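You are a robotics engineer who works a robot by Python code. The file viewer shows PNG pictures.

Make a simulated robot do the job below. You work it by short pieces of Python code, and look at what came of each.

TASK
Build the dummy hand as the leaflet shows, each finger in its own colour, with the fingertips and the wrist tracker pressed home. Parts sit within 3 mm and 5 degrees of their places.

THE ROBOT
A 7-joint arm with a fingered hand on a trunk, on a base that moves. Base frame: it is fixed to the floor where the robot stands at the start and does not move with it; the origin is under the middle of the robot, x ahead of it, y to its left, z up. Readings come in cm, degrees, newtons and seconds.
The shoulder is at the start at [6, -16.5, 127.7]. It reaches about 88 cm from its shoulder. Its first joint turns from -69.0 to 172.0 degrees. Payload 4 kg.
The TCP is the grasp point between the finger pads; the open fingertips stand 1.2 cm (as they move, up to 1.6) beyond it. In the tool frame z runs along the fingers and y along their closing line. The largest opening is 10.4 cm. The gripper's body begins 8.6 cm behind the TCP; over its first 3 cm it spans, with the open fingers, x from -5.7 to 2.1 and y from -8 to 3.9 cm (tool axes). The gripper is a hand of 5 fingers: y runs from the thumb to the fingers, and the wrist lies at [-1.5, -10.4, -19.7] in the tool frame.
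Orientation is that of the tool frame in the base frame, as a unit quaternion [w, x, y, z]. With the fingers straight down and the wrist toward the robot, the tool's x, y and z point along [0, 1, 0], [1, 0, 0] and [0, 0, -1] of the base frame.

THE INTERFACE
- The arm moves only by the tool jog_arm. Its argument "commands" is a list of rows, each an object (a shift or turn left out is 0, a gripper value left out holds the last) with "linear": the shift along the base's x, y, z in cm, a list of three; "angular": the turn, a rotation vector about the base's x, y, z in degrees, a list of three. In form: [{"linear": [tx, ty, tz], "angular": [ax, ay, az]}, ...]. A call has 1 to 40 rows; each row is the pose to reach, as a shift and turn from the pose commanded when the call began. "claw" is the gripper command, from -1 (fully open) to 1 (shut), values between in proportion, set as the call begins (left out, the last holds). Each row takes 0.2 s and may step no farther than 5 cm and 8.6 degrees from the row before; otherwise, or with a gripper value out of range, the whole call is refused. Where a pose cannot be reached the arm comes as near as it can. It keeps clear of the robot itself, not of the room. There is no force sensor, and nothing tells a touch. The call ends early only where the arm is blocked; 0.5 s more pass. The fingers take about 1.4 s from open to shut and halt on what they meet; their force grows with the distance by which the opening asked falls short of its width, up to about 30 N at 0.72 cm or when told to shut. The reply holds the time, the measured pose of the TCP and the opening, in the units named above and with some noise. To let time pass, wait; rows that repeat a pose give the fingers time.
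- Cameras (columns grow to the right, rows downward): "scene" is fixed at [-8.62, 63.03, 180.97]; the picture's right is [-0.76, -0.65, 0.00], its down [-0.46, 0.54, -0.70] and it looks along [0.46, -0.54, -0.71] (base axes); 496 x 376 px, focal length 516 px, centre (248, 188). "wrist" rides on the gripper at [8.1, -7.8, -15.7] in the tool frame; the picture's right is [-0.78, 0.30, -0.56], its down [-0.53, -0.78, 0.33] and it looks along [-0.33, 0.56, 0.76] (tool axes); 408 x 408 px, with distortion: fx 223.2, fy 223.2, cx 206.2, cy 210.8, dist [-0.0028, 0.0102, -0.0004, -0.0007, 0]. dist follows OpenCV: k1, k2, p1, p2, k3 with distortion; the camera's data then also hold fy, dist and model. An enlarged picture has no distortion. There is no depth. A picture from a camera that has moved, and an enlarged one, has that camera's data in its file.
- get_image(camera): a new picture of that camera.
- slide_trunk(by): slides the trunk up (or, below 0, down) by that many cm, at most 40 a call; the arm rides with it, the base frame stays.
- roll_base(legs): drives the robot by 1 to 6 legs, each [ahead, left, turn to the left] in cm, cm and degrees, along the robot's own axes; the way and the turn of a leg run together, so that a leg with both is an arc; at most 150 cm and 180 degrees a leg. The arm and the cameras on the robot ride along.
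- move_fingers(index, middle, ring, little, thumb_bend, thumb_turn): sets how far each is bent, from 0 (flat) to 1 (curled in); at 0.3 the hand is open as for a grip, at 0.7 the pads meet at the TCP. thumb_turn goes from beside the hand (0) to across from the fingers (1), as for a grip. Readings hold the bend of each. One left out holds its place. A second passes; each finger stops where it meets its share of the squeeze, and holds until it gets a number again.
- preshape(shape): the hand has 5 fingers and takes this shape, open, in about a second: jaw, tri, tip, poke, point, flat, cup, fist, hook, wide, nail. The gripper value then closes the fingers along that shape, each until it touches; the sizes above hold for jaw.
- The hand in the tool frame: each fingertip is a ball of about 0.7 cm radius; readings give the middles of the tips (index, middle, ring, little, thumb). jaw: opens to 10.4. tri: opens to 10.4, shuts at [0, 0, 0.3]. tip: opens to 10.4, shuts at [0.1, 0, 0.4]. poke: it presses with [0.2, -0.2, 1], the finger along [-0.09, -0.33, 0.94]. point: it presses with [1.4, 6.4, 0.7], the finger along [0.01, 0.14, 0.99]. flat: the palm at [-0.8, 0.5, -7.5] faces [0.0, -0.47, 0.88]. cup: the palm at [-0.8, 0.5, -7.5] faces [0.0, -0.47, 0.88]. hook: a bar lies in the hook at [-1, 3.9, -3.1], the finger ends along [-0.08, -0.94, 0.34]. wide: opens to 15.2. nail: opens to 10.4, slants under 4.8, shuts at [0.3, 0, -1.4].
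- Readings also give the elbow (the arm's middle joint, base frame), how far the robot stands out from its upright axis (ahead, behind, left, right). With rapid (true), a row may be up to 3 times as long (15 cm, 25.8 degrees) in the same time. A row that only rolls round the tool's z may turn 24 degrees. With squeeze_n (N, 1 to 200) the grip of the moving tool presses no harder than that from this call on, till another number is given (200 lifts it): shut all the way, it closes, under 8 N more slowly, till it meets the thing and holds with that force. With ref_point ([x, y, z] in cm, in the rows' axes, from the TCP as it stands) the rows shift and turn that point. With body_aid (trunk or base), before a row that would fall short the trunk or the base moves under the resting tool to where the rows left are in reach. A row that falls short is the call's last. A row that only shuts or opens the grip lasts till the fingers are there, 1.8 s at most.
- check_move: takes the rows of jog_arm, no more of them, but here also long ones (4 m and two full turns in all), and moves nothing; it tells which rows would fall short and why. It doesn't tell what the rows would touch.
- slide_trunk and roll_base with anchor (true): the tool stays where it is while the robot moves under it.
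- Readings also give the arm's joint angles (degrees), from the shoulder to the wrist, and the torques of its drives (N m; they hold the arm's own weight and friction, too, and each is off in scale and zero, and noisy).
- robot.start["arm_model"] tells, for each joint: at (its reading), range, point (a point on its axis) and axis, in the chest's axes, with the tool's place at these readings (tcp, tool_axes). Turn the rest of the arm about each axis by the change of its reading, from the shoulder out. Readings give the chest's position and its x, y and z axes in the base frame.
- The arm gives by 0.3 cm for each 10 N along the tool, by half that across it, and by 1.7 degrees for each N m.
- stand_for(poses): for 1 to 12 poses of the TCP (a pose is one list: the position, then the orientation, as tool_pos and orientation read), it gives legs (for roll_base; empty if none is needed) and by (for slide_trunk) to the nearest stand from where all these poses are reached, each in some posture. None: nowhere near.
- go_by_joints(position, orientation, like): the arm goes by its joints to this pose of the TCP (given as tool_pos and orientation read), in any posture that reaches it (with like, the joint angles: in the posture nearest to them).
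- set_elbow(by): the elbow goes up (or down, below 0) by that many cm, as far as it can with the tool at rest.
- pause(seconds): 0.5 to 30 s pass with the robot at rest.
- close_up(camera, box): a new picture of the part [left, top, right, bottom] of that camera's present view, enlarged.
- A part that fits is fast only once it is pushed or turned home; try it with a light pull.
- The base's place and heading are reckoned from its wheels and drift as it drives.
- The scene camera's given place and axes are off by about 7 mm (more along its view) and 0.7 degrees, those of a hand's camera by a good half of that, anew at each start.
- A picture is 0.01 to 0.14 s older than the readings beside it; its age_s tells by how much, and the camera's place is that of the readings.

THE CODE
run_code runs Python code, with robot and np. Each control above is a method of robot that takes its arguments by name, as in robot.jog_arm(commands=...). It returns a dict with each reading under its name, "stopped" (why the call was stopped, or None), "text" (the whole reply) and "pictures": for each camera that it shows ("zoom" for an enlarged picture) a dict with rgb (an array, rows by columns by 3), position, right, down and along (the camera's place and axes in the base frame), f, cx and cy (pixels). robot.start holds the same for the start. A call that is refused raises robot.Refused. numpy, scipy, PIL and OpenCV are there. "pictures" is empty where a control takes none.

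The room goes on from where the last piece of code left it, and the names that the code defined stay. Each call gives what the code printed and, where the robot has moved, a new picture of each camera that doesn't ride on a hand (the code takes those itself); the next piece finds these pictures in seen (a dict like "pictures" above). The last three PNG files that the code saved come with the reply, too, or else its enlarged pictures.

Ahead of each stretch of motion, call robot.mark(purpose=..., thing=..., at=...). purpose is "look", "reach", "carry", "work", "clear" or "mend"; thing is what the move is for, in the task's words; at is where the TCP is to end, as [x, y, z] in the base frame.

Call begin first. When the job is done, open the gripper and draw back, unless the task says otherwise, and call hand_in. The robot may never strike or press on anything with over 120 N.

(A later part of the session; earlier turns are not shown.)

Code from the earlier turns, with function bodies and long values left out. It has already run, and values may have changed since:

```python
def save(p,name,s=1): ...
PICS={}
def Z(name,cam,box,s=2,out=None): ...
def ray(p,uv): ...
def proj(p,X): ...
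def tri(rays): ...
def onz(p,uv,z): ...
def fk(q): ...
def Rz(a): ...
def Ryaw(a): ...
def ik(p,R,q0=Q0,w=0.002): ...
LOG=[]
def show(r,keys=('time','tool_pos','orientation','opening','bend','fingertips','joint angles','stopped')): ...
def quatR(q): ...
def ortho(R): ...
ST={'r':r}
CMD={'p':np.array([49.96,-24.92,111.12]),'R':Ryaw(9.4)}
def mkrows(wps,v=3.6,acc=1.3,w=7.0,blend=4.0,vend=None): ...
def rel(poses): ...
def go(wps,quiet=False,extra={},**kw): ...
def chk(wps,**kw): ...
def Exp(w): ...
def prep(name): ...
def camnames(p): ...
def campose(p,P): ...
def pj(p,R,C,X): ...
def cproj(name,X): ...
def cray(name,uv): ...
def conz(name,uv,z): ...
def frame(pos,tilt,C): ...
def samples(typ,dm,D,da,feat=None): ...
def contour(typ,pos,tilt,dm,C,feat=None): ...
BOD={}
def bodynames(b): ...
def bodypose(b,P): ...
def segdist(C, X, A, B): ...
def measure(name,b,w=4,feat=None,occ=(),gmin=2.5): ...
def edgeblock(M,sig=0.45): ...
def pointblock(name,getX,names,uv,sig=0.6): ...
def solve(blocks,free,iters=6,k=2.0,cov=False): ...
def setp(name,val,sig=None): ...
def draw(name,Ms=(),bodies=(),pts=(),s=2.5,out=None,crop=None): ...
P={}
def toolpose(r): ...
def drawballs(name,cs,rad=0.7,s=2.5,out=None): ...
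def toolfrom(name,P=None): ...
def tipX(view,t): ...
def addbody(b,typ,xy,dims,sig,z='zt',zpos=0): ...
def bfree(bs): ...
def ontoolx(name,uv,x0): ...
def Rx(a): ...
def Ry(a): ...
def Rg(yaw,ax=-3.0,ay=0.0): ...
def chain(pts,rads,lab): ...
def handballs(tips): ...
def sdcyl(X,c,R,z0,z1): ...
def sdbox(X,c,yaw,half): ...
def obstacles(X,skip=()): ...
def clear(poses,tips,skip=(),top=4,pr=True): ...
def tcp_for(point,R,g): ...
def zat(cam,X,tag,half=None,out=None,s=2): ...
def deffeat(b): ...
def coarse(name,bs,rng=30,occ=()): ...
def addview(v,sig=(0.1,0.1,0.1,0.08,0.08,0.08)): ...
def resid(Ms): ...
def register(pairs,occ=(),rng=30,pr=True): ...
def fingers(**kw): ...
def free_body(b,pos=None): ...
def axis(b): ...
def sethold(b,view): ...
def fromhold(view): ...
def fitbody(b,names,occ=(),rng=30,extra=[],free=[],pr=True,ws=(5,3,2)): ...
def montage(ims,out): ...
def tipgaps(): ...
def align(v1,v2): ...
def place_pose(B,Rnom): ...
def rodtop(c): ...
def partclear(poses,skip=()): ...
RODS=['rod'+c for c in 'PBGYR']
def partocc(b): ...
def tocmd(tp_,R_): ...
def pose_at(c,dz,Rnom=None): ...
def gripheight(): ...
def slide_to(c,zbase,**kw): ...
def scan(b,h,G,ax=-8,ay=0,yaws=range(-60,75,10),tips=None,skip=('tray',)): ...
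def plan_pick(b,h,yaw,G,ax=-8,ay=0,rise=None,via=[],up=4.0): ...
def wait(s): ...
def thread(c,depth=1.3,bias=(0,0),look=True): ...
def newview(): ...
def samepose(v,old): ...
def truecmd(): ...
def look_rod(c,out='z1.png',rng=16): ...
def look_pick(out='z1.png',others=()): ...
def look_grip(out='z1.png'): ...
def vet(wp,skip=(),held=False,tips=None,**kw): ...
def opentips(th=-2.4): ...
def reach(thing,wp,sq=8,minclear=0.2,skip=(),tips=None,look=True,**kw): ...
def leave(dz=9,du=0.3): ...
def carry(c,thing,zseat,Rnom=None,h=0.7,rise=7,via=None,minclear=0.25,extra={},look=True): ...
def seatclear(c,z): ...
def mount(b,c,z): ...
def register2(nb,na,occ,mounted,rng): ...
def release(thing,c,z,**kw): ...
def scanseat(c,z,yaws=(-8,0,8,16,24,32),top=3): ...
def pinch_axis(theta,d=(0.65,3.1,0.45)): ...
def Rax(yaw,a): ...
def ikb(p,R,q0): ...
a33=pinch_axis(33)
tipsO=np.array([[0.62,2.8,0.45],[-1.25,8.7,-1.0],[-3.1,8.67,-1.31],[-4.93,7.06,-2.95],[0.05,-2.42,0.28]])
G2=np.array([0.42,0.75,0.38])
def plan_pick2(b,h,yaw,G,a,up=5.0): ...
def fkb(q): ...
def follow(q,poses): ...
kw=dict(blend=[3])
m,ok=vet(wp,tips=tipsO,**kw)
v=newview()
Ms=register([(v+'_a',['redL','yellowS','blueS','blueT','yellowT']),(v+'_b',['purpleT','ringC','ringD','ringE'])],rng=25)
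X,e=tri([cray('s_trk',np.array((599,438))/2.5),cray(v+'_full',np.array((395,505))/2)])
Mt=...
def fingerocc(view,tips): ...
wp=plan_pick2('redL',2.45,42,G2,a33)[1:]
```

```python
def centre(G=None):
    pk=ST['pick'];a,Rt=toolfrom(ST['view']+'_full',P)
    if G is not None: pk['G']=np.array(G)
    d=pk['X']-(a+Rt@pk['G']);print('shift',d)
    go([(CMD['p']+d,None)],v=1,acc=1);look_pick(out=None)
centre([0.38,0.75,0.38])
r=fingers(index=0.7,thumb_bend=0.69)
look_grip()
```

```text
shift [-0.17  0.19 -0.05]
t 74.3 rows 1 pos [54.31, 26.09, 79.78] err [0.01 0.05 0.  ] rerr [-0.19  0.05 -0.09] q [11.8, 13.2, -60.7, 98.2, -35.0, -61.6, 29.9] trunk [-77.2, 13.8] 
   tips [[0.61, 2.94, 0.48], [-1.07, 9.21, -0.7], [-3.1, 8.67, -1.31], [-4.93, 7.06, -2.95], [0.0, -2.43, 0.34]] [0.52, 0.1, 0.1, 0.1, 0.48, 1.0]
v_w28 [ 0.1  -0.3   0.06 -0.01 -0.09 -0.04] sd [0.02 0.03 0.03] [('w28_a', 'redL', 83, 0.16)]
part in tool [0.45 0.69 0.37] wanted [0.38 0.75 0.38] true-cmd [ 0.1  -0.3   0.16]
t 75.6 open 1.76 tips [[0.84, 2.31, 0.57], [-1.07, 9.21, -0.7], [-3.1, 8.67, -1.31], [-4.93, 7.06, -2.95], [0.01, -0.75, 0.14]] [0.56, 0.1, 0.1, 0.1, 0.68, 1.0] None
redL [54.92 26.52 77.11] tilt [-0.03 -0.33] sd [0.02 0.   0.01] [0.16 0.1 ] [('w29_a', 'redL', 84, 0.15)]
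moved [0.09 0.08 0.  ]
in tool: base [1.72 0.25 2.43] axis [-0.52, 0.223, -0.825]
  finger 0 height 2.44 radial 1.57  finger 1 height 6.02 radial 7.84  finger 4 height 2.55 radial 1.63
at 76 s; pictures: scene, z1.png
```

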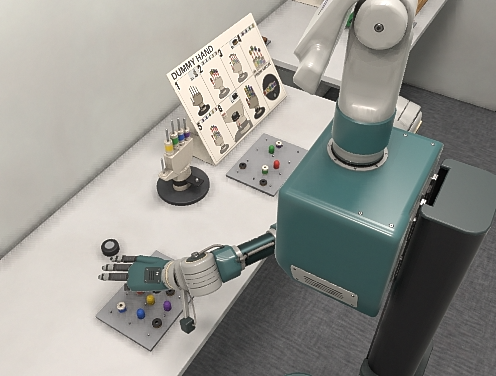

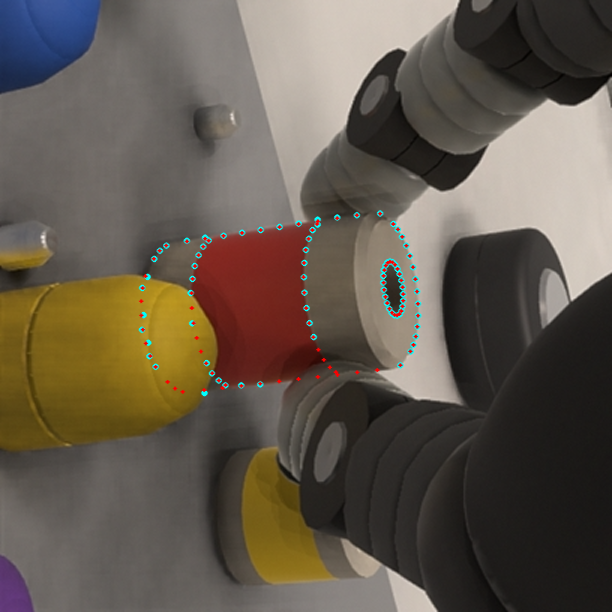

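```python
OFF=np.array([-0.15,-0.22,0.06])
carry('R','long red thumb segment',P['rodR.p'][2],Rnom=Ryaw(10))
```

```text
tool tilt [-14.12 -31.41  -1.94]
clear [('yellowT', (0.87, 'thumb')), ('yellowS', (1.13, 'thumb')), ('yellowL', (1.57, 'thumb')), ('peg', (1.84, 'index')), ('rodY', (2.28, 'thumb'))]
part clear [('rodR', 0.3), ('yellowL', 1.28), ('yellowS', 1.35)]
15 every row is in reach
at seat:clear [('rodR', (0.58, 'index')), ('dummy', (0.67, 'thumb')), ('knuckle', (1.48, 'thumb')), ('rodY', (1.7, 'little')), ('thumbledge', (2.06, 'index'))]
t 79.8 rows 15 pos [70.31, 1.56, 95.73] err [-0.13  0.1   0.02] rerr [ 0.1  -0.02  0.3 ] q [22.5, 26.3, -31.0, 109.3, -14.6, -82.1, 19.6] trunk [-77.2, 13.8] 
   tips [[0.65, 2.1, 0.68], [-1.07, 9.21, -0.7], [-3.1, 8.67, -1.31], [-4.93, 7.06, -2.95], [-0.05, -0.91, 0.32]] [0.56, 0.1, 0.1, 0.1, 0.7, 1.0]
v_w30 [ 0.04 -0.22  0.16 -0.06  0.05 -0.02] sd [0.05 0.04 0.05] n 119 worst [('w30_b', 'yellowL', 12, 0.12), ('w30_b', 'blueL', 10, 0.11)]
redL [71.05  1.29 92.88] tilt [-1.96  5.01] sd [0.01 0.01 0.01] [0.13 0.12] [('w30_a', 'redL', 91, 0.17), ('s30_a', 'redL', 24, 0.4)]
in tool: base [1.5  0.12 2.66] axis [-0.44, 0.211, -0.873]
  finger 0 height 2.52 radial 1.49  finger 1 height 5.98 radial 8.05  finger 4 height 2.51 radial 1.63
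wrist-only diff [ 0.01 -0.01 -0.01] true-cmd [-0.21 -0.23  0.12]  BASE-RODTOP [-0.09 -0.32  0.64] tilt [-1.96  5.01]
scene rods [(3, 0.93), (22, 0.5), (43, 0.21)]
at 80 s; pictures: scene, z1.png
```

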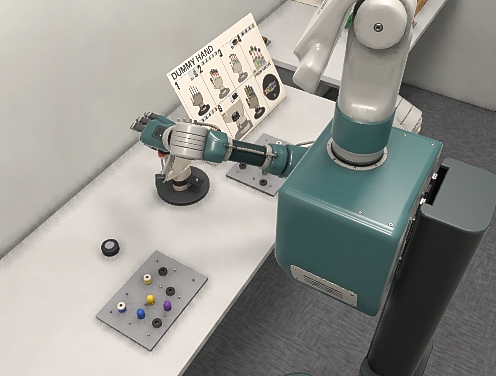

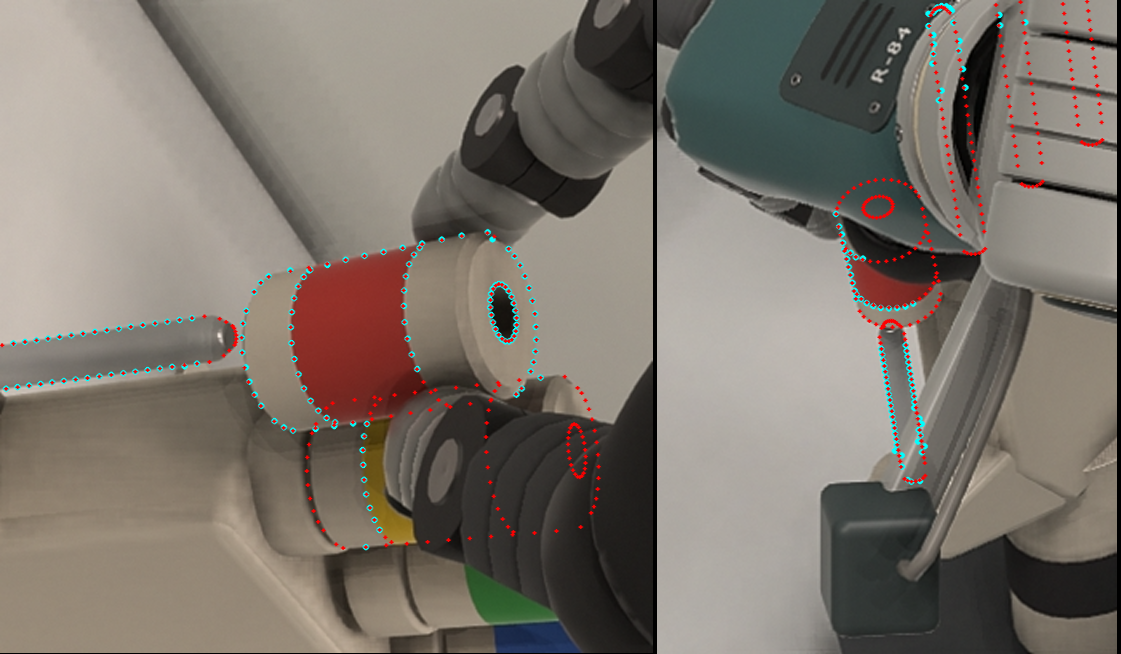

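```python
g=(P['rodG.p']+P['rodB.p'])/2
addbody('foot','disc',g,[7.5,1.2,0.15],[.5,.3,.05],z=None,zpos=76.3);BOD['foot']['off']=True
Xs=[conz('s_stand',np.array(uv)/2.5,77.4) for uv in [(251,600),(1054,545),(620,857)]];print(Xs)
A=np.array([[2*x[0],2*x[1],1] for x in Xs]);sol=np.linalg.solve(A,[x[0]**2+x[1]**2 for x in Xs]);print(sol[:2],np.sqrt(sol[2]+sol[0]**2+sol[1]**2))
P['foot.p'][:2]=sol[:2];P['foot.d'][0]=np.sqrt(sol[2]+sol[0]**2+sol[1]**2)
standocc=[(np.r_[g[:2],78],np.r_[g[:2],84],3.2),(np.r_[P['rodP.p'][:2],86],np.r_[P['rodR.p'][:2],86],2.6),(np.r_[P['rodP.p'][:2],90],np.r_[P['rodY.p'][:2],90],2.4)]
for w in (8,4,2.5):
    Mf=[measure(n,'foot',w=w,occ=standocc) for n in ('s_stand','w1_stand','w0_stand','w2_e','w5_b')];solve([edgeblock(M) for M in Mf],['foot.p','foot.d'],iters=4)
print(P['foot.p'],P['foot.d'],resid(Mf))
v=ST['view'];nf=zat('wrist',np.r_[g[:2],80],'f',half=80)
def refine_view(pairs,occ):
    vn='v_'+ST['view']
    for w in (3,2):
        Ms=[measure(n,b,w=w,occ=(occ+standocc if b=='foot' else occ),feat=('sil','b0','b1') if BOD[b]['typ'] in('seg','ring') else None) for n,bs in pairs for b in bs];Ms=[M for M in Ms if (M['wt']>0).sum()>3]
        sd=solve([edgeblock(M) for M in Ms],[vn],iters=3)
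    print(vn,P[vn],'sd',sd[vn][:3],resid(Ms),'true-cmd',truecmd());return Ms
occ=fingerocc(v,ST['r']['fingertips'])
Mv=refine_view([(v+'_a',['rodR']),(v+'_b',['rodR','foot']),(nf,['foot','rodR'])],occ+partocc('redL'))
fromhold(v);fitbody('redL',[v+'_a'],occ,rng=0);sethold('redL',v);print(P['redL.p']-rodtop('R'))
for dz in (0.1,0.6,1.2): seatclear('R',P['rodR.p'][2]+dz)
draw(nf,Mv,s=2,out='z1.png');
```

```text
[array([77.32,  0.08, 77.4 ]), array([ 66.79, -10.44,  77.4 ]), array([67.46,  0.37, 77.4 ])]
[72.23 -5.35] 7.445298708737556
[72.1  -5.18 76.11] [7.42 1.46 0.14] [('s_stand', 'foot', 39, 0.24), ('w1_stand', 'foot', 38, 0.22), ('w0_stand', 'foot', 44, 0.3), ('w2_e', 'foot', 17, 0.49), ('w5_b', 'foot', 12, 0.31)]
v_w30 [ 0.02 -0.19  0.18 -0.07  0.06 -0.04] sd [0.03 0.02 0.02] [('w30_a', 'rodR', 35, 0.05), ('w30_b', 'rodR', 40, 0.05), ('w30_f', 'foot', 34, 0.15), ('w30_f', 'rodR', 55, 0.06)] true-cmd [-0.23 -0.2   0.14]
redL [71.03  1.3  92.89] tilt [-1.93  5.02] sd [0.01 0.01 0.01] [0.14 0.12] [('w30_a', 'redL', 91, 0.14)]
in tool: base [1.5  0.13 2.67] axis [-0.44, 0.211, -0.873]
[-0.11 -0.31  0.66]
clear [('rodR', (0.49, 'index')), ('dummy', (0.59, 'thumb')), ('rodY', (0.91, 'palm')), ('knuckle', (1.41, 'thumb')), ('yellowL', (2.16, 'little'))]
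clear [('rodR', (0.49, 'index')), ('dummy', (0.59, 'thumb')), ('rodY', (0.96, 'palm')), ('knuckle', (1.41, 'thumb')), ('yellowL', (2.14, 'thumb'))]
clear [('rodR', (0.49, 'index')), ('dummy', (0.59, 'thumb')), ('rodY', (1.14, 'little')), ('knuckle', (1.41, 'thumb')), ('yellowL', (1.8, 'thumb'))]
at 80 s; pictures: z1.png
```

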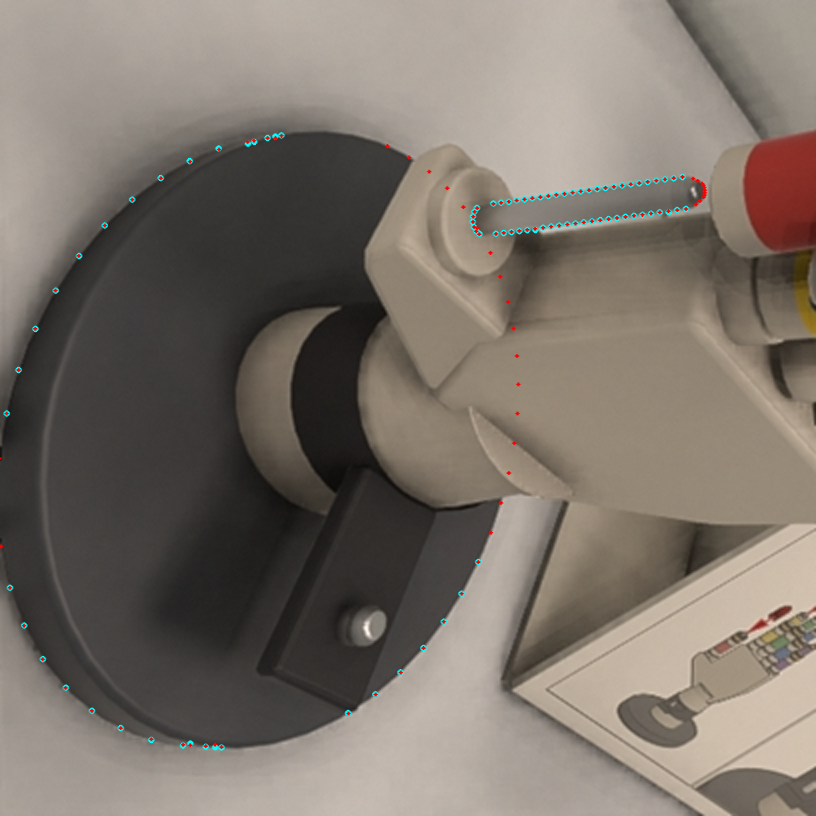

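```python
def look_rod(c,out='z1.png',rng=16,scene=None):
    if scene is None: scene=c!='R'
    b=ST['hold'][0];v=newview()
    fromhold(v);ctr=(P[b+'.p']+axis(b)*P[BOD[b]['dims']][1]/2)
    na=zat('wrist',ctr+[0,0,-1.0],'a',half=45);nb=zat('wrist',rodtop('G')+[0,1,-5] if c!='R' else P['rodR.p']+[0,-1,-2],'b',half=90)
    occ=fingerocc(v,ST['r']['fingertips']);mounted=[m for m in BOD if BOD[m].get('on')]
    o2=occ+partocc(b)
    Mr=register2(nb,na,o2,mounted,rng)
    if c=='R':
        nf=zat('wrist',P['foot.p']+[0,0,4],'f',half=80);o3=o2+[o for m in mounted for o in partocc(m)]
        refine_view([(na,['rodR']),(nb,['rodR','foot']),(nf,['foot','rodR'])],o3)
    fromhold(v);Ms=fitbody(b,[na],occ);sethold(b,v);tipgaps()
    print('true-cmd',truecmd(),' BASE-RODTOP',P[b+'.p']-rodtop(c),'tilt',P[b+'.t'])
    ims=[draw(na,Ms+Mr,s=1.6)]
    if scene:
        ns=zat('scene',(ctr+rodtop(c))/2+[0,0,-1],'a')
        Mb=[measure(ns,b,w=2.5,feat=deffeat(b),occ=occ)];Msr=[measure(ns,r_,w=2,occ=o2+[o for m in mounted for o in partocc(m)]) for r_ in RODS]
        print('scene part',resid(Mb),'rods',[x[2:] for x in resid(Msr)]);ims.append(draw(ns,Mb+Msr,s=1.74,crop=(200,0,660,654)))
    if out: montage(ims,out)
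thread('R')
```

```text
t 81.4 rows 6 pos [70.57, 1.5, 93.74] err [-0.08 -0.01 -0.02] rerr [-0.09  0.22  0.17] q [20.9, 26.2, -28.3, 107.5, -10.5, -78.6, 21.1] trunk [-77.2, 13.8] 
   tips [[0.65, 2.1, 0.68], [-1.07, 9.21, -0.7], [-3.1, 8.67, -1.31], [-4.93, 7.06, -2.95], [-0.04, -0.75, 0.27]] [0.56, 0.1, 0.1, 0.1, 0.68, 1.0]
v_w31 [-0.09 -0.12 -0.23  0.04  0.05 -0.02] sd [0.06 0.06 0.07] n 62 worst [('w31_a', 'rodR', 31, 0.17), ('w31_b', 'rodR', 31, 0.13)]
v_w31 [-0.02 -0.18 -0.34 -0.01  0.01 -0.01] sd [0.03 0.03 0.02] [('w31_a', 'rodR', 31, 0.15), ('w31_b', 'rodR', 31, 0.14), ('w31_b', 'foot', 24, 0.29), ('w31_f', 'foot', 27, 0.24), ('w31_f', 'rodR', 32, 0.08)] true-cmd [-0.2  -0.3  -0.33]
redL [71.08  1.58 90.51] tilt [ 2.66 -1.29] sd [0.01 0.01 0.01] [0.15 0.13] [('w31_a', 'redL', 87, 0.17)]
in tool: base [1.54 0.07 2.58] axis [-0.465, 0.248, -0.85]
  finger 0 height 2.53 radial 1.45  finger 1 height 6.27 radial 7.86  finger 4 height 2.5 radial 1.51
true-cmd [-0.2  -0.3  -0.33]  BASE-RODTOP [-0.06 -0.03 -1.72] tilt [ 2.66 -1.29]
at 81 s; pictures: scene, z1.png
```

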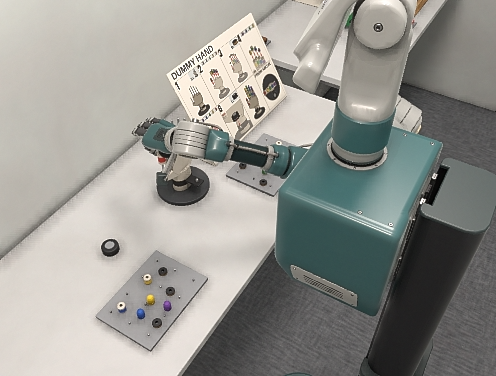

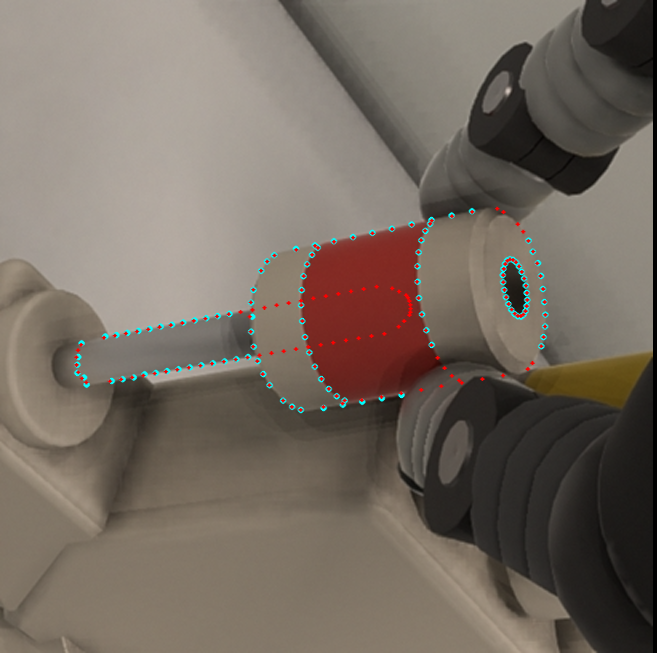

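```python
src=open('lib3.py').read()
src=src[:src.index('def addview')].replace("def coarse(name,bs,rng=30,occ=()):","def coarse(name,bs,rng=30,occ=(),sig=None):").replace("    i,j=np.unravel_index(sc.argmax(),sc.shape);d=np.mean(dep)","    d=np.mean(dep)\n    if sig: sc=sc*(1-0.03*((sh[:,None]**2+sh[None,:]**2)*(d/p['f']/sig)**2))\n    i,j=np.unravel_index(sc.argmax(),sc.shape)")
exec(src)
def register2(nb,na,occ,mounted,rng,foot=False):
    vn='v_'+prep(nb)['view'];mo=[o for m in mounted for o in partocc(m)]
    d=coarse(nb,RODS+mounted+(['foot'] if foot else []),rng,occ,sig=0.1);P[vn]=P[vn]-np.r_[d,0,0,0]
    for w in (4,2.5,2):
        Ms=[measure(n,r_,w=w,occ=occ+mo) for n in (nb,na) for r_ in RODS]
        if foot: Ms.append(measure(nb,'foot',w=w,occ=occ+mo+standocc))
        Ms+=[measure(n,m,w=w,feat=('sil','b0','b1') if BOD[m]['typ']!='tip' else ('sil','top'),occ=occ+[o for m2 in mounted if BOD[m2]['on']!=BOD[m]['on'] for o in partocc(m2)]) for n in (nb,na) for m in mounted]
        Ms=[M for M in Ms if (M['wt']>0).sum()>3]
        sd=solve([edgeblock(M) for M in Ms],[vn]+[m+'.p' for m in mounted],iters=3)
    rs=resid(Ms);print(vn,P[vn],'sd',sd[vn][:3],'n',sum(x[2] for x in rs),'worst',sorted(rs,key=lambda x:-x[3]*(x[2]>8))[:2])
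    return Ms
def look_rod(c,out='z1.png',rng=16,scene=None):
    if scene is None: scene=c!='R'
    b=ST['hold'][0];v=newview()
    fromhold(v);ctr=(P[b+'.p']+axis(b)*P[BOD[b]['dims']][1]/2)
    na=zat('wrist',ctr+[0,0,-1.0],'a',half=45);nb=zat('wrist',rodtop('G')+[0,1,-5] if c!='R' else P['foot.p']+[0,2,7],'b',half=90 if c!='R' else 100)
    occ=fingerocc(v,ST['r']['fingertips']);mounted=[m for m in BOD if BOD[m].get('on')]
    o2=occ+partocc(b)
    Mr=register2(nb,na,o2,mounted,rng,foot=c=='R')
    fromhold(v);Ms=fitbody(b,[na],occ);sethold(b,v);tipgaps()
    print('true-cmd',truecmd(),' BASE-RODTOP',P[b+'.p']-rodtop(c),'tilt',P[b+'.t'])
    ims=[draw(na,Ms+Mr,s=1.6)]
    if scene:
        ns=zat('scene',(ctr+rodtop(c))/2+[0,0,-1],'a')
        Mb=[measure(ns,b,w=2.5,feat=deffeat(b),occ=occ)];Msr=[measure(ns,r_,w=2,occ=o2+[o for m in mounted for o in partocc(m)]) for r_ in RODS]
        print('scene part',resid(Mb),'rods',[x[2:] for x in resid(Msr)]);ims.append(draw(ns,Mb+Msr,s=1.74,crop=(200,0,660,654)))
    else: ims.append(draw(nb,Mr,s=1.6))
    if out: montage(ims,out)
look_rod('R')
```

```text
v_w32 [-0.04 -0.18  0.11  0.02 -0.01 -0.03] sd [0.03 0.02 0.02] n 99 worst [('w32_b', 'foot', 37, 0.19), ('w32_a', 'rodR', 31, 0.09)]
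redL [71.07  1.59 90.95] tilt [ 2.63 -1.34] sd [0.01 0.01 0.01] [0.15 0.12] [('w32_a', 'redL', 89, 0.16)]
in tool: base [1.55 0.07 2.58] axis [-0.465, 0.247, -0.85]
  finger 0 height 2.53 radial 1.45  finger 1 height 6.27 radial 7.86  finger 4 height 2.5 radial 1.51
true-cmd [-0.22 -0.29  0.11]  BASE-RODTOP [-0.07 -0.03 -1.28] tilt [ 2.63 -1.34]
at 81 s; pictures: z1.png
```

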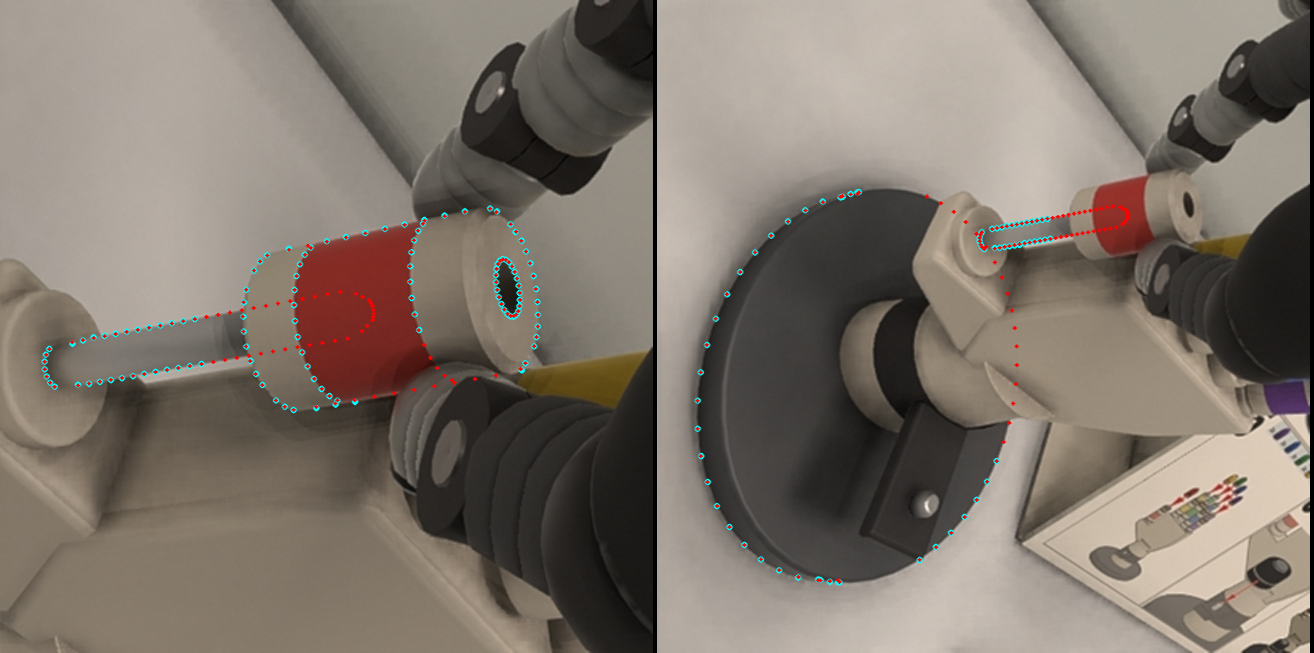

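```python
def slide2(c,zbase,**kw):
    b=ST['hold'][0];z0=P[b+'.p'][2];zt_=rodtop(c)[2]
    return go([pose_at(c,max(z0-0.5,(z0+zbase)/2)-zt_,ST['Rnom']),pose_at(c,zbase-zt_,ST['Rnom'])],blend=0.3,**dict(dict(v=1.0,w=4,acc=0.5,vend=(0.3,0.3)),**kw))
seatclear('R',P['rodR.p'][2]+0.15)
slide2('R',P['rodR.p'][2]+0.15)
look_rod('R');print('above seat',P['redL.p'][2]-P['rodR.p'][2])
```

```text
clear [('rodR', (0.46, 'index')), ('dummy', (0.61, 'thumb')), ('rodY', (1.26, 'little')), ('knuckle', (1.38, 'thumb')), ('yellowL', (2.22, 'little'))]
t 83.0 rows 6 pos [70.52, 1.52, 90.22] err [-0.07 -0.08 -0.01] rerr [-0.01  0.09  0.12] q [17.4, 25.7, -30.2, 104.1, -16.7, -71.9, 25.1] trunk [-77.2, 13.8] 
   tips [[0.68, 2.15, 0.78], [-1.07, 9.21, -0.7], [-3.1, 8.67, -1.31], [-4.93, 7.06, -2.95], [-0.04, -0.75, 0.27]] [0.56, 0.1, 0.1, 0.1, 0.68, 1.0]
v_w33 [-0.05 -0.25  0.14 -0.1   0.03 -0.02] sd [0.03 0.02 0.02] n 80 worst [('w33_a', 'rodR', 17, 0.21), ('w33_b', 'rodR', 18, 0.14)]
redL [71.13  1.57 87.41] tilt [-0.36  1.42] sd [0.01 0.01 0.01] [0.16 0.13] [('w33_a', 'redL', 83, 0.28)]
in tool: base [1.49 0.07 2.6 ] axis [-0.443, 0.246, -0.862]
  finger 0 height 2.44 radial 1.53  finger 1 height 6.23 radial 7.89  finger 4 height 2.49 radial 1.51
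true-cmd [-0.23 -0.28  0.07]  BASE-RODTOP [-0.01 -0.04 -4.83] tilt [-0.36  1.42]
above seat 0.10992473263162594
at 83 s; pictures: scene, z1.png
```

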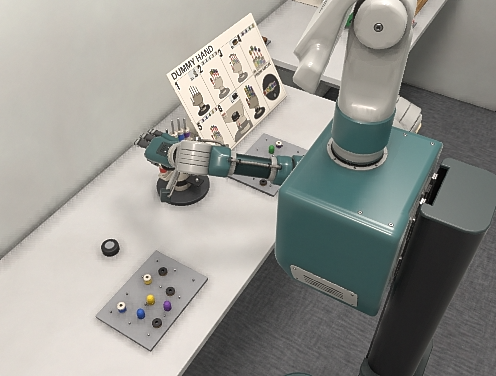

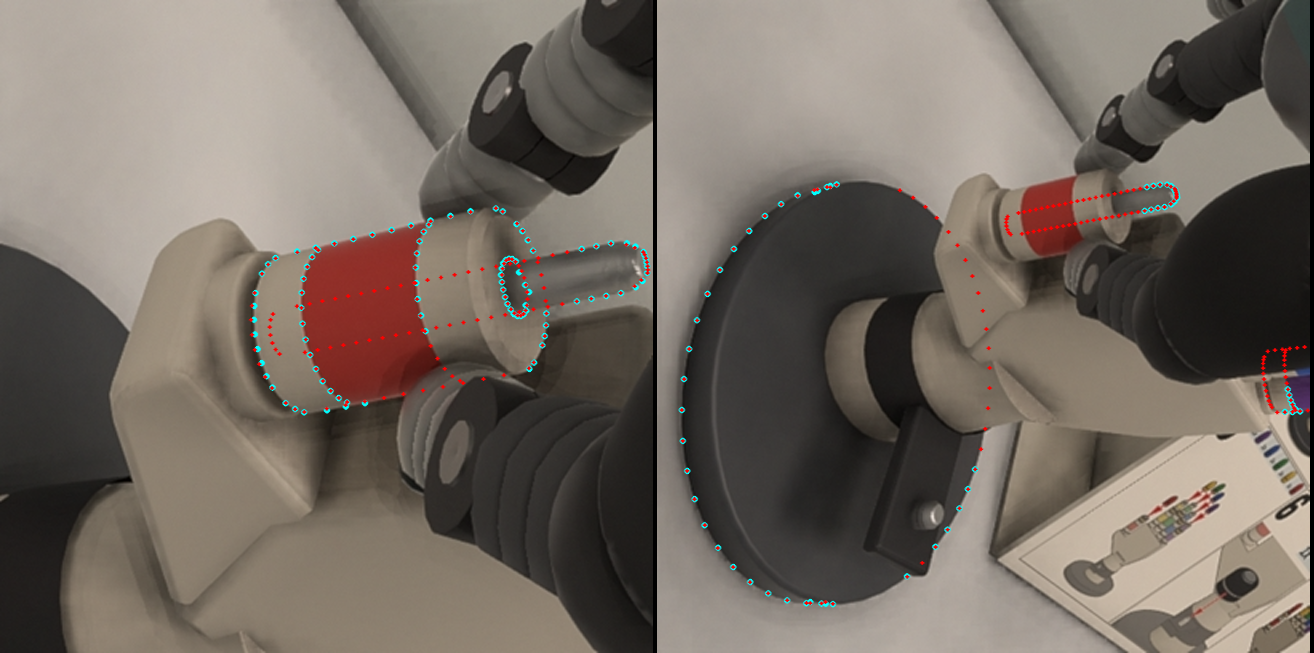

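```python
robot.mark(purpose='clear',thing='long red thumb segment',at=[float(x) for x in CMD['p']+[0,3,6]])
fingers(index=0.54,thumb_bend=0.615);mount('redL','R',P['rodR.p'][2])
tipsR=np.array(ST['r']['fingertips']);tipsR[4]=[0.03,-1.85,0.28];tipsR[0]=[0.62,2.85,0.45]
dR=(0.76,3.15,0.32);GR=np.array([0.38,0.42,0.42])
def scan2(b,h,G,a,yaws,tips):
    pos,_=bodypose(b,P)
    for y in yaws:
        R=Rax(y,a);tp=pos+[0,0,h]-R@G;L=clear([(tp+[0,0,dz],R) for dz in (0,1,2.5)],tips,skip=(b,'tray'),pr=False)
        print(b,y,L[:3])
a29=pinch_axis(29,dR)
for b in ('ringC','ringD','ringE'): scan2(b,0.78,GR,a29,range(0,80,10),tipsR)
```

```text
t 84.3 open 3.36 tips [[0.64, 2.81, 0.7], [-1.07, 9.21, -0.7], [-3.1, 8.67, -1.31], [-4.93, 7.06, -2.95], [0.06, -2.0, 0.31]] [0.52, 0.1, 0.1, 0.1, 0.61, 1.0] None
ringC 0 [('peg', (0.94, 'thumb')), ('ringD', (1.08, 'thumb')), ('yellowS', (2.03, 'index'))]
ringC 10 [('peg', (0.54, 'thumb')), ('yellowS', (1.51, 'index')), ('ringD', (1.55, 'thumb'))]
ringC 20 [('peg', (0.16, 'thumb')), ('yellowS', (1.0, 'index')), ('ringD', (2.09, 'thumb'))]
ringC 30 [('peg', (-0.18, 'thumb')), ('yellowS', (0.48, 'index')), ('ringD', (2.7, 'thumb'))]
ringC 40 [('peg', (-0.44, 'thumb')), ('yellowS', (0.02, 'index')), ('ringD', (3.33, 'thumb'))]
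ringC 50 [('yellowS', (-0.45, 'index')), ('peg', (-0.45, 'thumb')), ('ringD', (3.97, 'thumb'))]
ringC 60 [('yellowS', (-0.67, 'index')), ('peg', (-0.23, 'thumb')), ('yellowT', (3.92, 'index'))]
ringC 70 [('yellowS', (-0.65, 'index')), ('peg', (0.1, 'thumb')), ('yellowT', (3.58, 'index'))]
ringD 0 [('peg', (-0.58, 'thumb')), ('purpleT', (1.02, 'thumb')), ('yellowS', (1.31, 'index'))]
ringD 10 [('peg', (-0.44, 'thumb')), ('yellowT', (1.38, 'index')), ('yellowS', (1.47, 'index'))]
ringD 20 [('peg', (-0.13, 'thumb')), ('yellowT', (0.87, 'index')), ('yellowS', (1.73, 'middle'))]
ringD 30 [('peg', (0.26, 'thumb')), ('yellowT', (0.43, 'index')), ('yellowS', (2.13, 'middle'))]
ringD 40 [('yellowT', (0.07, 'index')), ('peg', (0.67, 'thumb')), ('purpleT', (2.29, 'index'))]
ringD 50 [('yellowT', (-0.1, 'index')), ('peg', (1.1, 'thumb')), ('purpleT', (1.76, 'index'))]
ringD 60 [('yellowT', (-0.06, 'index')), ('purpleT', (1.21, 'index')), ('peg', (1.52, 'thumb'))]
ringD 70 [('yellowT', (0.16, 'index')), ('purpleT', (0.69, 'index')), ('peg', (1.49, 'thumb'))]
ringE 0 [('blueT', (-0.68, 'index')), ('blueS', (2.1, 'middle')), ('peg', (2.25, 'thumb'))]
ringE 10 [('blueT', (-0.4, 'index')), ('blueS', (1.3, 'middle')), ('peg', (1.93, 'thumb'))]
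ringE 20 [('blueT', (0.07, 'index')), ('blueS', (1.2, 'middle')), ('peg', (1.59, 'thumb'))]
ringE 30 [('blueT', (0.61, 'index')), ('peg', (1.23, 'thumb')), ('blueS', (1.37, 'middle'))]
ringE 40 [('peg', (0.86, 'thumb')), ('blueT', (1.14, 'index')), ('purpleT', (2.07, 'thumb'))]
ringE 50 [('peg', (0.47, 'thumb')), ('blueT', (1.57, 'index')), ('purpleT', (1.68, 'thumb'))]
ringE 60 [('peg', (0.08, 'thumb')), ('purpleT', (1.29, 'thumb')), ('blueT', (1.99, 'index'))]
ringE 70 [('peg', (-0.32, 'thumb')), ('purpleT', (0.79, 'thumb')), ('blueT', (2.41, 'index'))]
at 84 s; pictures: scene
```

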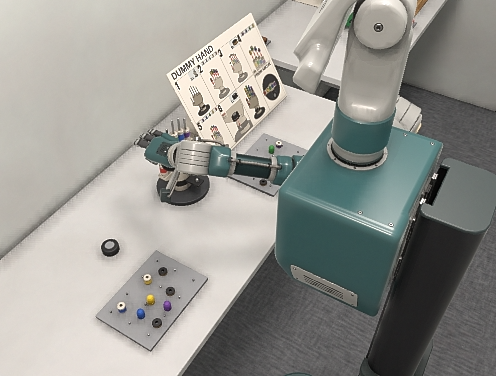

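```python
OFF=np.array([-0.05,-0.25,0.1])
c0=CMD['p'].copy()
wp=[(c0+[0.1,0.2,0.8],None),(c0+[-0.3,4,5.5],None)]+plan_pick2('ringE',1.1,38,GR,a29,up=6)
reach('joint ring for the thumb',wp,tips=ST['r']['fingertips'],blend=[0.4,2.5,3],vend=(1.5,0.7),look=False,minclear=0.15)
look_pick(others=['blueT'])
def tipheights():
    a,Rt=toolfrom(ST['view']+'_full',P);print('tip centres over tray',[round(float((a+Rt@np.array(ST['r']['fingertips'][i]))[2]-P['zt'][0]),2) for i in (0,1,4)])
tipheights()
```

```text
clear [('tray', (0.14, 'thumb')), ('ringE', (0.63, 'thumb')), ('redL', (0.67, 'index')), ('blueT', (0.99, 'index')), ('dummy', (1.0, 'thumb'))]
18 every row is in reach
Traceback (most recent call last):
  File "code69", line 5, in <module>
    reach('joint ring for the thumb',wp,tips=ST['r']['fingertips'],blend=[0.4,2.5,3],vend=(1.5,0.7),look=False,minclear=0.15)
    ~~~~~^^^^^^^^^^^^^^^^^^^^^^^^^^^^^^^^^^^^^^^^^^^^^^^^^^^^^^^^^^^^^^^^^^^^^^^^^^^^^^^^^^^^^^^^^^^^^^^^^^^^^^^^^^^^^^^^^^^^
  File "code39", line 16, in reach
    assert m>minclear and ok
           ^^^^^^^^^^^^^^^^^
AssertionError
at 84 s; pictures: scene
```

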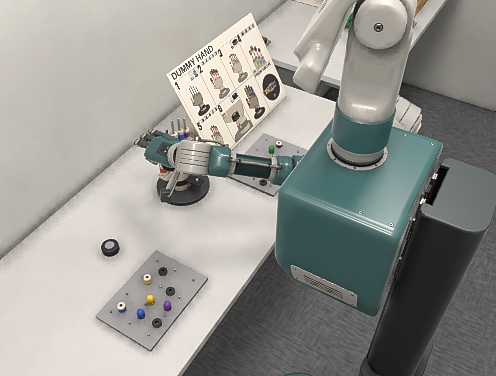

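```python
def tipheights():
    a,Rt=toolfrom(ST['view']+'_full',P);print('tip centres over tray',[round(float((a+Rt@np.array(ST['r']['fingertips'][i]))[2]-P['zt'][0]),2) for i in (0,1,4)])
wp=[(c0+[0.1,0.2,0.8],None),(c0+[-0.3,4,5.5],None)]+plan_pick2('ringE',1.2,38,GR,a29,up=6)
reach('joint ring for the thumb',wp,tips=ST['r']['fingertips'],skip=('tray',),blend=[0.4,2.5,3],vend=(1.5,0.7),look=False,minclear=0.15)
look_pick(others=['blueT']);tipheights()
```

```text
clear [('ringE', (0.63, 'thumb')), ('redL', (0.67, 'index')), ('blueT', (0.99, 'index')), ('dummy', (1.0, 'thumb')), ('peg', (1.06, 'thumb'))]
18 every row is in reach
t 89.1 rows 18 pos [45.38, 29.61, 78.69] err [-0.15 -0.06  0.03] rerr [-0.39  0.23 -0.08] q [4.9, 6.9, -65.7, 98.8, -42.2, -70.2, 35.3] trunk [-77.2, 13.8] 
   tips [[0.53, 3.81, 0.74], [-1.07, 9.21, -0.7], [-3.1, 8.67, -1.31], [-4.93, 7.06, -2.95], [-0.19, -2.3, 0.33]] [0.44, 0.1, 0.1, 0.1, 0.42, 1.0]
v_w34 [ 0.15 -0.13  0.3   0.02 -0.05 -0.17] sd [0.01 0.02 0.03] [('w34_a', 'ringE', 84, 0.13), ('w34_a', 'blueT', 35, 0.32)]
part in tool [0.48 0.49 0.52] wanted [0.38 0.42 0.42] true-cmd [-0.1  -0.34  0.22]
tip centres over tray [1.62, 4.64, 1.13]
at 89 s; pictures: scene, z1.png
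```

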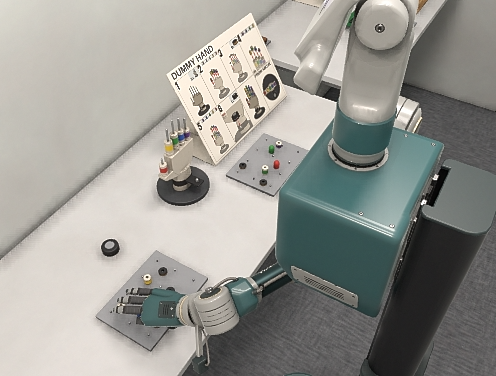

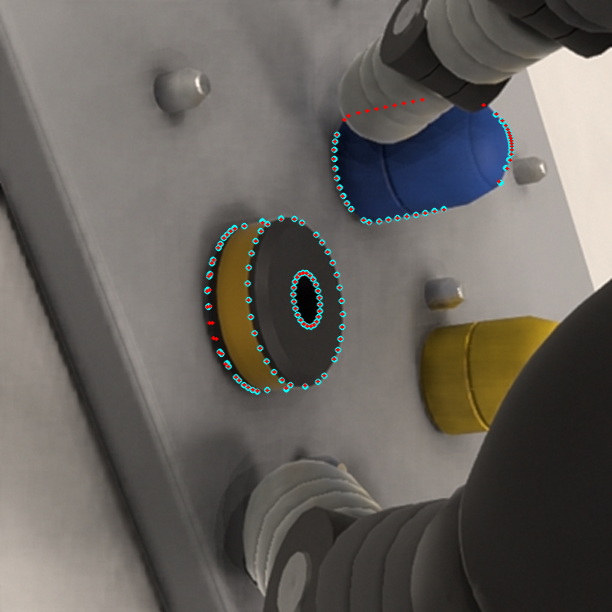

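```python
def check_stand(out='z1.png'):
    n=zat('scene',rodtop('G')+[0,1,-6.5],'st',half=33)
    mounted=[m for m in BOD if BOD[m].get('on')];mo=[o for m in mounted for o in partocc(m)]
    Ms=[measure(n,r_,w=3,occ=mo) for r_ in RODS]+[measure(n,m,w=3,feat=('sil','b0','b1') if BOD[m]['typ']!='tip' else ('sil','top'),occ=[o for m2 in mounted if BOD[m2]['on']!=BOD[m]['on'] for o in partocc(m2)]) for m in mounted]
    print([x[1:] for x in resid(Ms)])
    if out: draw(n,Ms,s=2,out=out)
check_stand()
for l in LOG[-4:]: print(l['time'],l['bend'],l['fingertips'][0],l['fingertips'][4])
n=zat('scene',P['blueT.p']*[1,1,0]+[0,0,78],'t',out='z2.png',s=2)
print(resid([measure(n,b,w=3,feat=deffeat(b)) for b in ('yellowS','yellowT','ringC','ringD','blueS')]))
```

```text
[('rodP', 29, 0.13), ('rodB', 31, 0.09), ('rodG', 31, 0.11), ('rodY', 29, 0.06), ('rodR', 19, 0.15), ('greenL', 34, 0.59), ('purpleL', 28, 0.31), ('blueL', 28, 0.48), ('yellowL', 48, 0.56), ('redL', 48, 0.73)]
81.4 [0.56, 0.1, 0.1, 0.1, 0.68, 1.0] [0.65, 2.1, 0.68] [-0.04, -0.75, 0.27]
83.0 [0.56, 0.1, 0.1, 0.1, 0.68, 1.0] [0.68, 2.15, 0.78] [-0.04, -0.75, 0.27]
84.3 [0.52, 0.1, 0.1, 0.1, 0.61, 1.0] [0.64, 2.81, 0.7] [0.06, -2.0, 0.31]
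89.1 [0.44, 0.1, 0.1, 0.1, 0.42, 1.0] [0.53, 3.81, 0.74] [-0.19, -2.3, 0.33]
[('s34_t', 'yellowS', 7, 0.1), ('s34_t', 'yellowT', 15, 1.03), ('s34_t', 'ringD', 45, 0.07), ('s34_t', 'blueS', 70, 0.41)]
at 89 s; pictures: z1.png, z2.png
```

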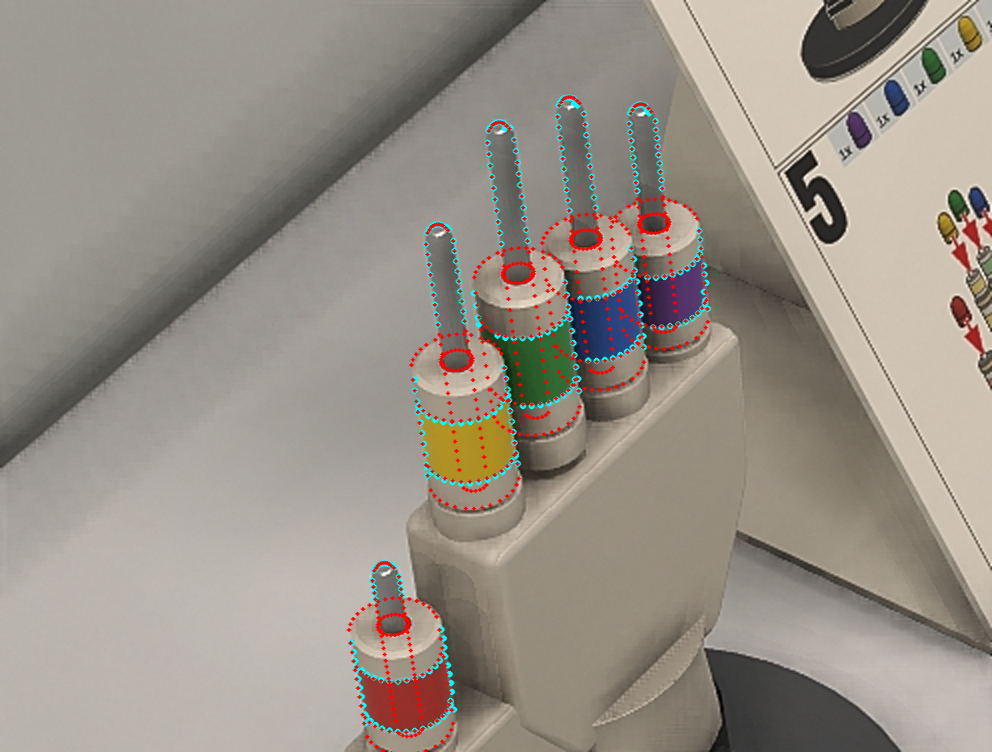

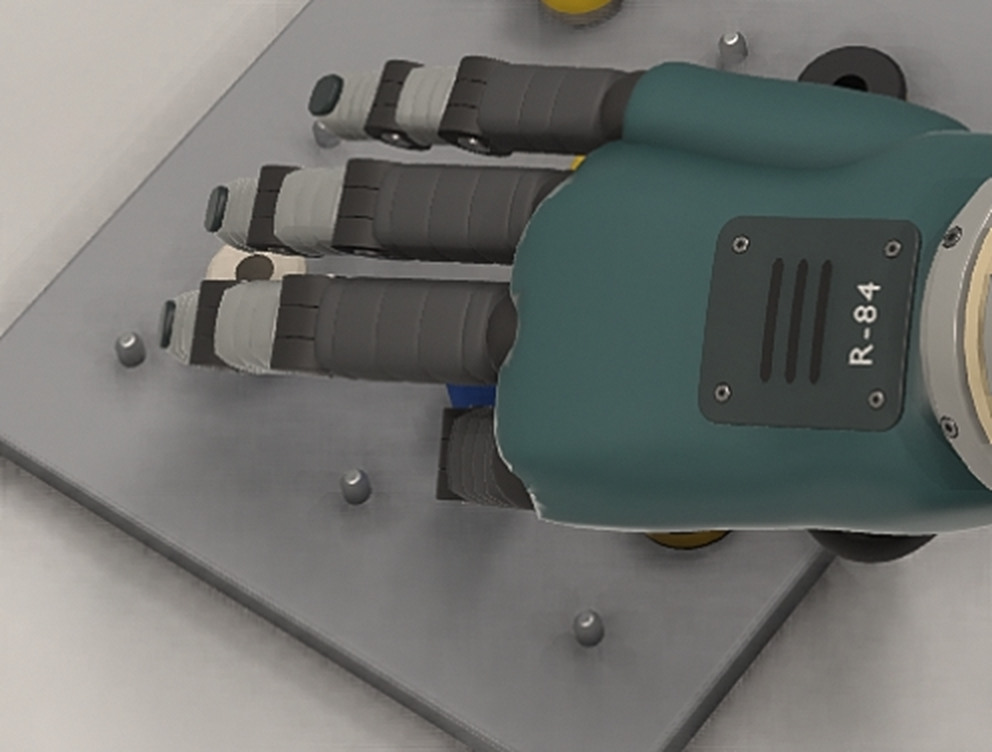

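```python
r=fingers(index=0.55,thumb_bend=0.62);tipheights()
```

```text
t 90.4 open 5.19 tips [[0.63, 3.82, 0.67], [-1.07, 9.21, -0.7], [-3.1, 8.67, -1.31], [-4.93, 7.06, -2.95], [-0.43, -2.73, 0.17]] [0.45, 0.1, 0.1, 0.1, 0.43, 1.0] None
tip centres over tray [1.64, 4.64, 1.3]
at 90 s; pictures: scene
```

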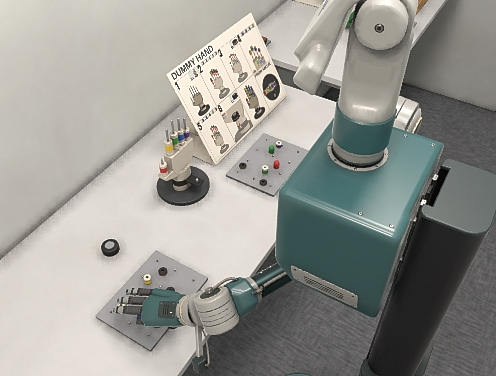

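```python
for l in LOG[-12:]: print(l['time'],l['joint torques'],l['joint angles'],l['bend'][4],l['fingertips'][4])
old=ST['view'];v=newview();samepose(v,old)
save(PICS[v+'_full'],'z1.png',2)
a,Rt=toolfrom(v+'_full',P);tw=[a+Rt@np.array(t) for t in ST['r']['fingertips']]
n=zat('wrist',tw[4],'t',half=45)
Ms=register([(zat('wrist',ST['pick']['X']-[0,0,.5],'a',half=45),['ringE','blueT'])],occ=fingerocc(v,ST['r']['fingertips']));print(truecmd());tipheights()
a,Rt=toolfrom(v+'_full',P);tw=[a+Rt@np.array(t) for t in ST['r']['fingertips']]
drawballs(n,[tw[0],tw[4]],s=2,out='z2.png');drawballs(v+'_a',[tw[0],tw[4]],s=2,out='z3.png')
```

```text
64.6 [12.6, 6.34, 4.87, -2.42, -0.13, -0.48, -0.09] [-48.2, 132.6, 17.1, 110.8, 14.2, -19.8, 109.9] 0.52 [0.01, -2.46, 0.26]
67.3 [12.16, 4.57, 6.15, -0.4, -0.31, 0.3, -0.08] [-65.3, 116.4, 46.0, 110.9, 41.4, -29.8, 66.6] 0.56 [0.01, -2.46, 0.26]
71.7 [7.14, -2.5, 1.92, 7.38, -0.59, 0.62, 0.01] [13.6, 13.5, -59.3, 107.9, -29.6, -69.5, 22.7] 0.5 [0.01, -2.46, 0.26]
73.8 [7.74, -3.17, 1.68, 7.22, -0.68, 0.35, -0.02] [11.8, 13.5, -60.6, 98.4, -34.8, -61.6, 29.9] 0.48 [0.0, -2.43, 0.34]
74.3 [6.98, -3.25, 1.28, 7.08, -0.76, 0.29, -0.02] [11.8, 13.2, -60.7, 98.2, -35.0, -61.6, 29.9] 0.48 [0.0, -2.43, 0.34]
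75.6 [7.38, -2.78, 1.44, 7.01, -0.61, 0.36, -0.05] [11.8, 13.3, -60.7, 98.2, -35.0, -61.6, 29.9] 0.68 [0.01, -0.75, 0.14]
79.8 [11.66, 3.0, 3.41, 6.0, -0.73, 0.54, -0.06] [22.5, 26.3, -31.0, 109.3, -14.6, -82.1, 19.6] 0.7 [-0.05, -0.91, 0.32]
81.4 [11.09, 3.44, 3.21, 5.98, -0.68, 0.62, -0.03] [20.9, 26.2, -28.3, 107.5, -10.5, -78.6, 21.1] 0.68 [-0.04, -0.75, 0.27]
83.0 [10.38, 2.93, 2.92, 6.28, -0.77, 0.59, -0.04] [17.4, 25.7, -30.2, 104.1, -16.7, -71.9, 25.1] 0.68 [-0.04, -0.75, 0.27]
84.3 [10.88, 3.34, 3.05, 6.45, -0.67, 0.52, -0.05] [17.4, 25.7, -30.2, 104.2, -16.7, -72.0, 25.1] 0.61 [0.06, -2.0, 0.31]
89.1 [4.68, -4.16, 0.3, 6.65, -0.38, 0.2, -0.04] [4.9, 6.9, -65.7, 98.8, -42.2, -70.2, 35.3] 0.42 [-0.19, -2.3, 0.33]
90.4 [4.42, -4.7, 0.0, 7.29, -0.7, 0.34, -0.05] [4.8, 6.9, -65.7, 98.7, -42.3, -70.1, 35.4] 0.43 [-0.43, -2.73, 0.17]
v_w35 [ 0.09 -0.16  0.24  0.02 -0.02 -0.13] sd [0.01 0.02 0.03] [('w35_a', 'ringE', 86, 0.13), ('w35_a', 'blueT', 36, 0.31)]
[-0.09 -0.35  0.13]
tip centres over tray [1.54, 4.53, 1.2]
at 90 s; pictures: z1.png, z2.png, z3.png
```

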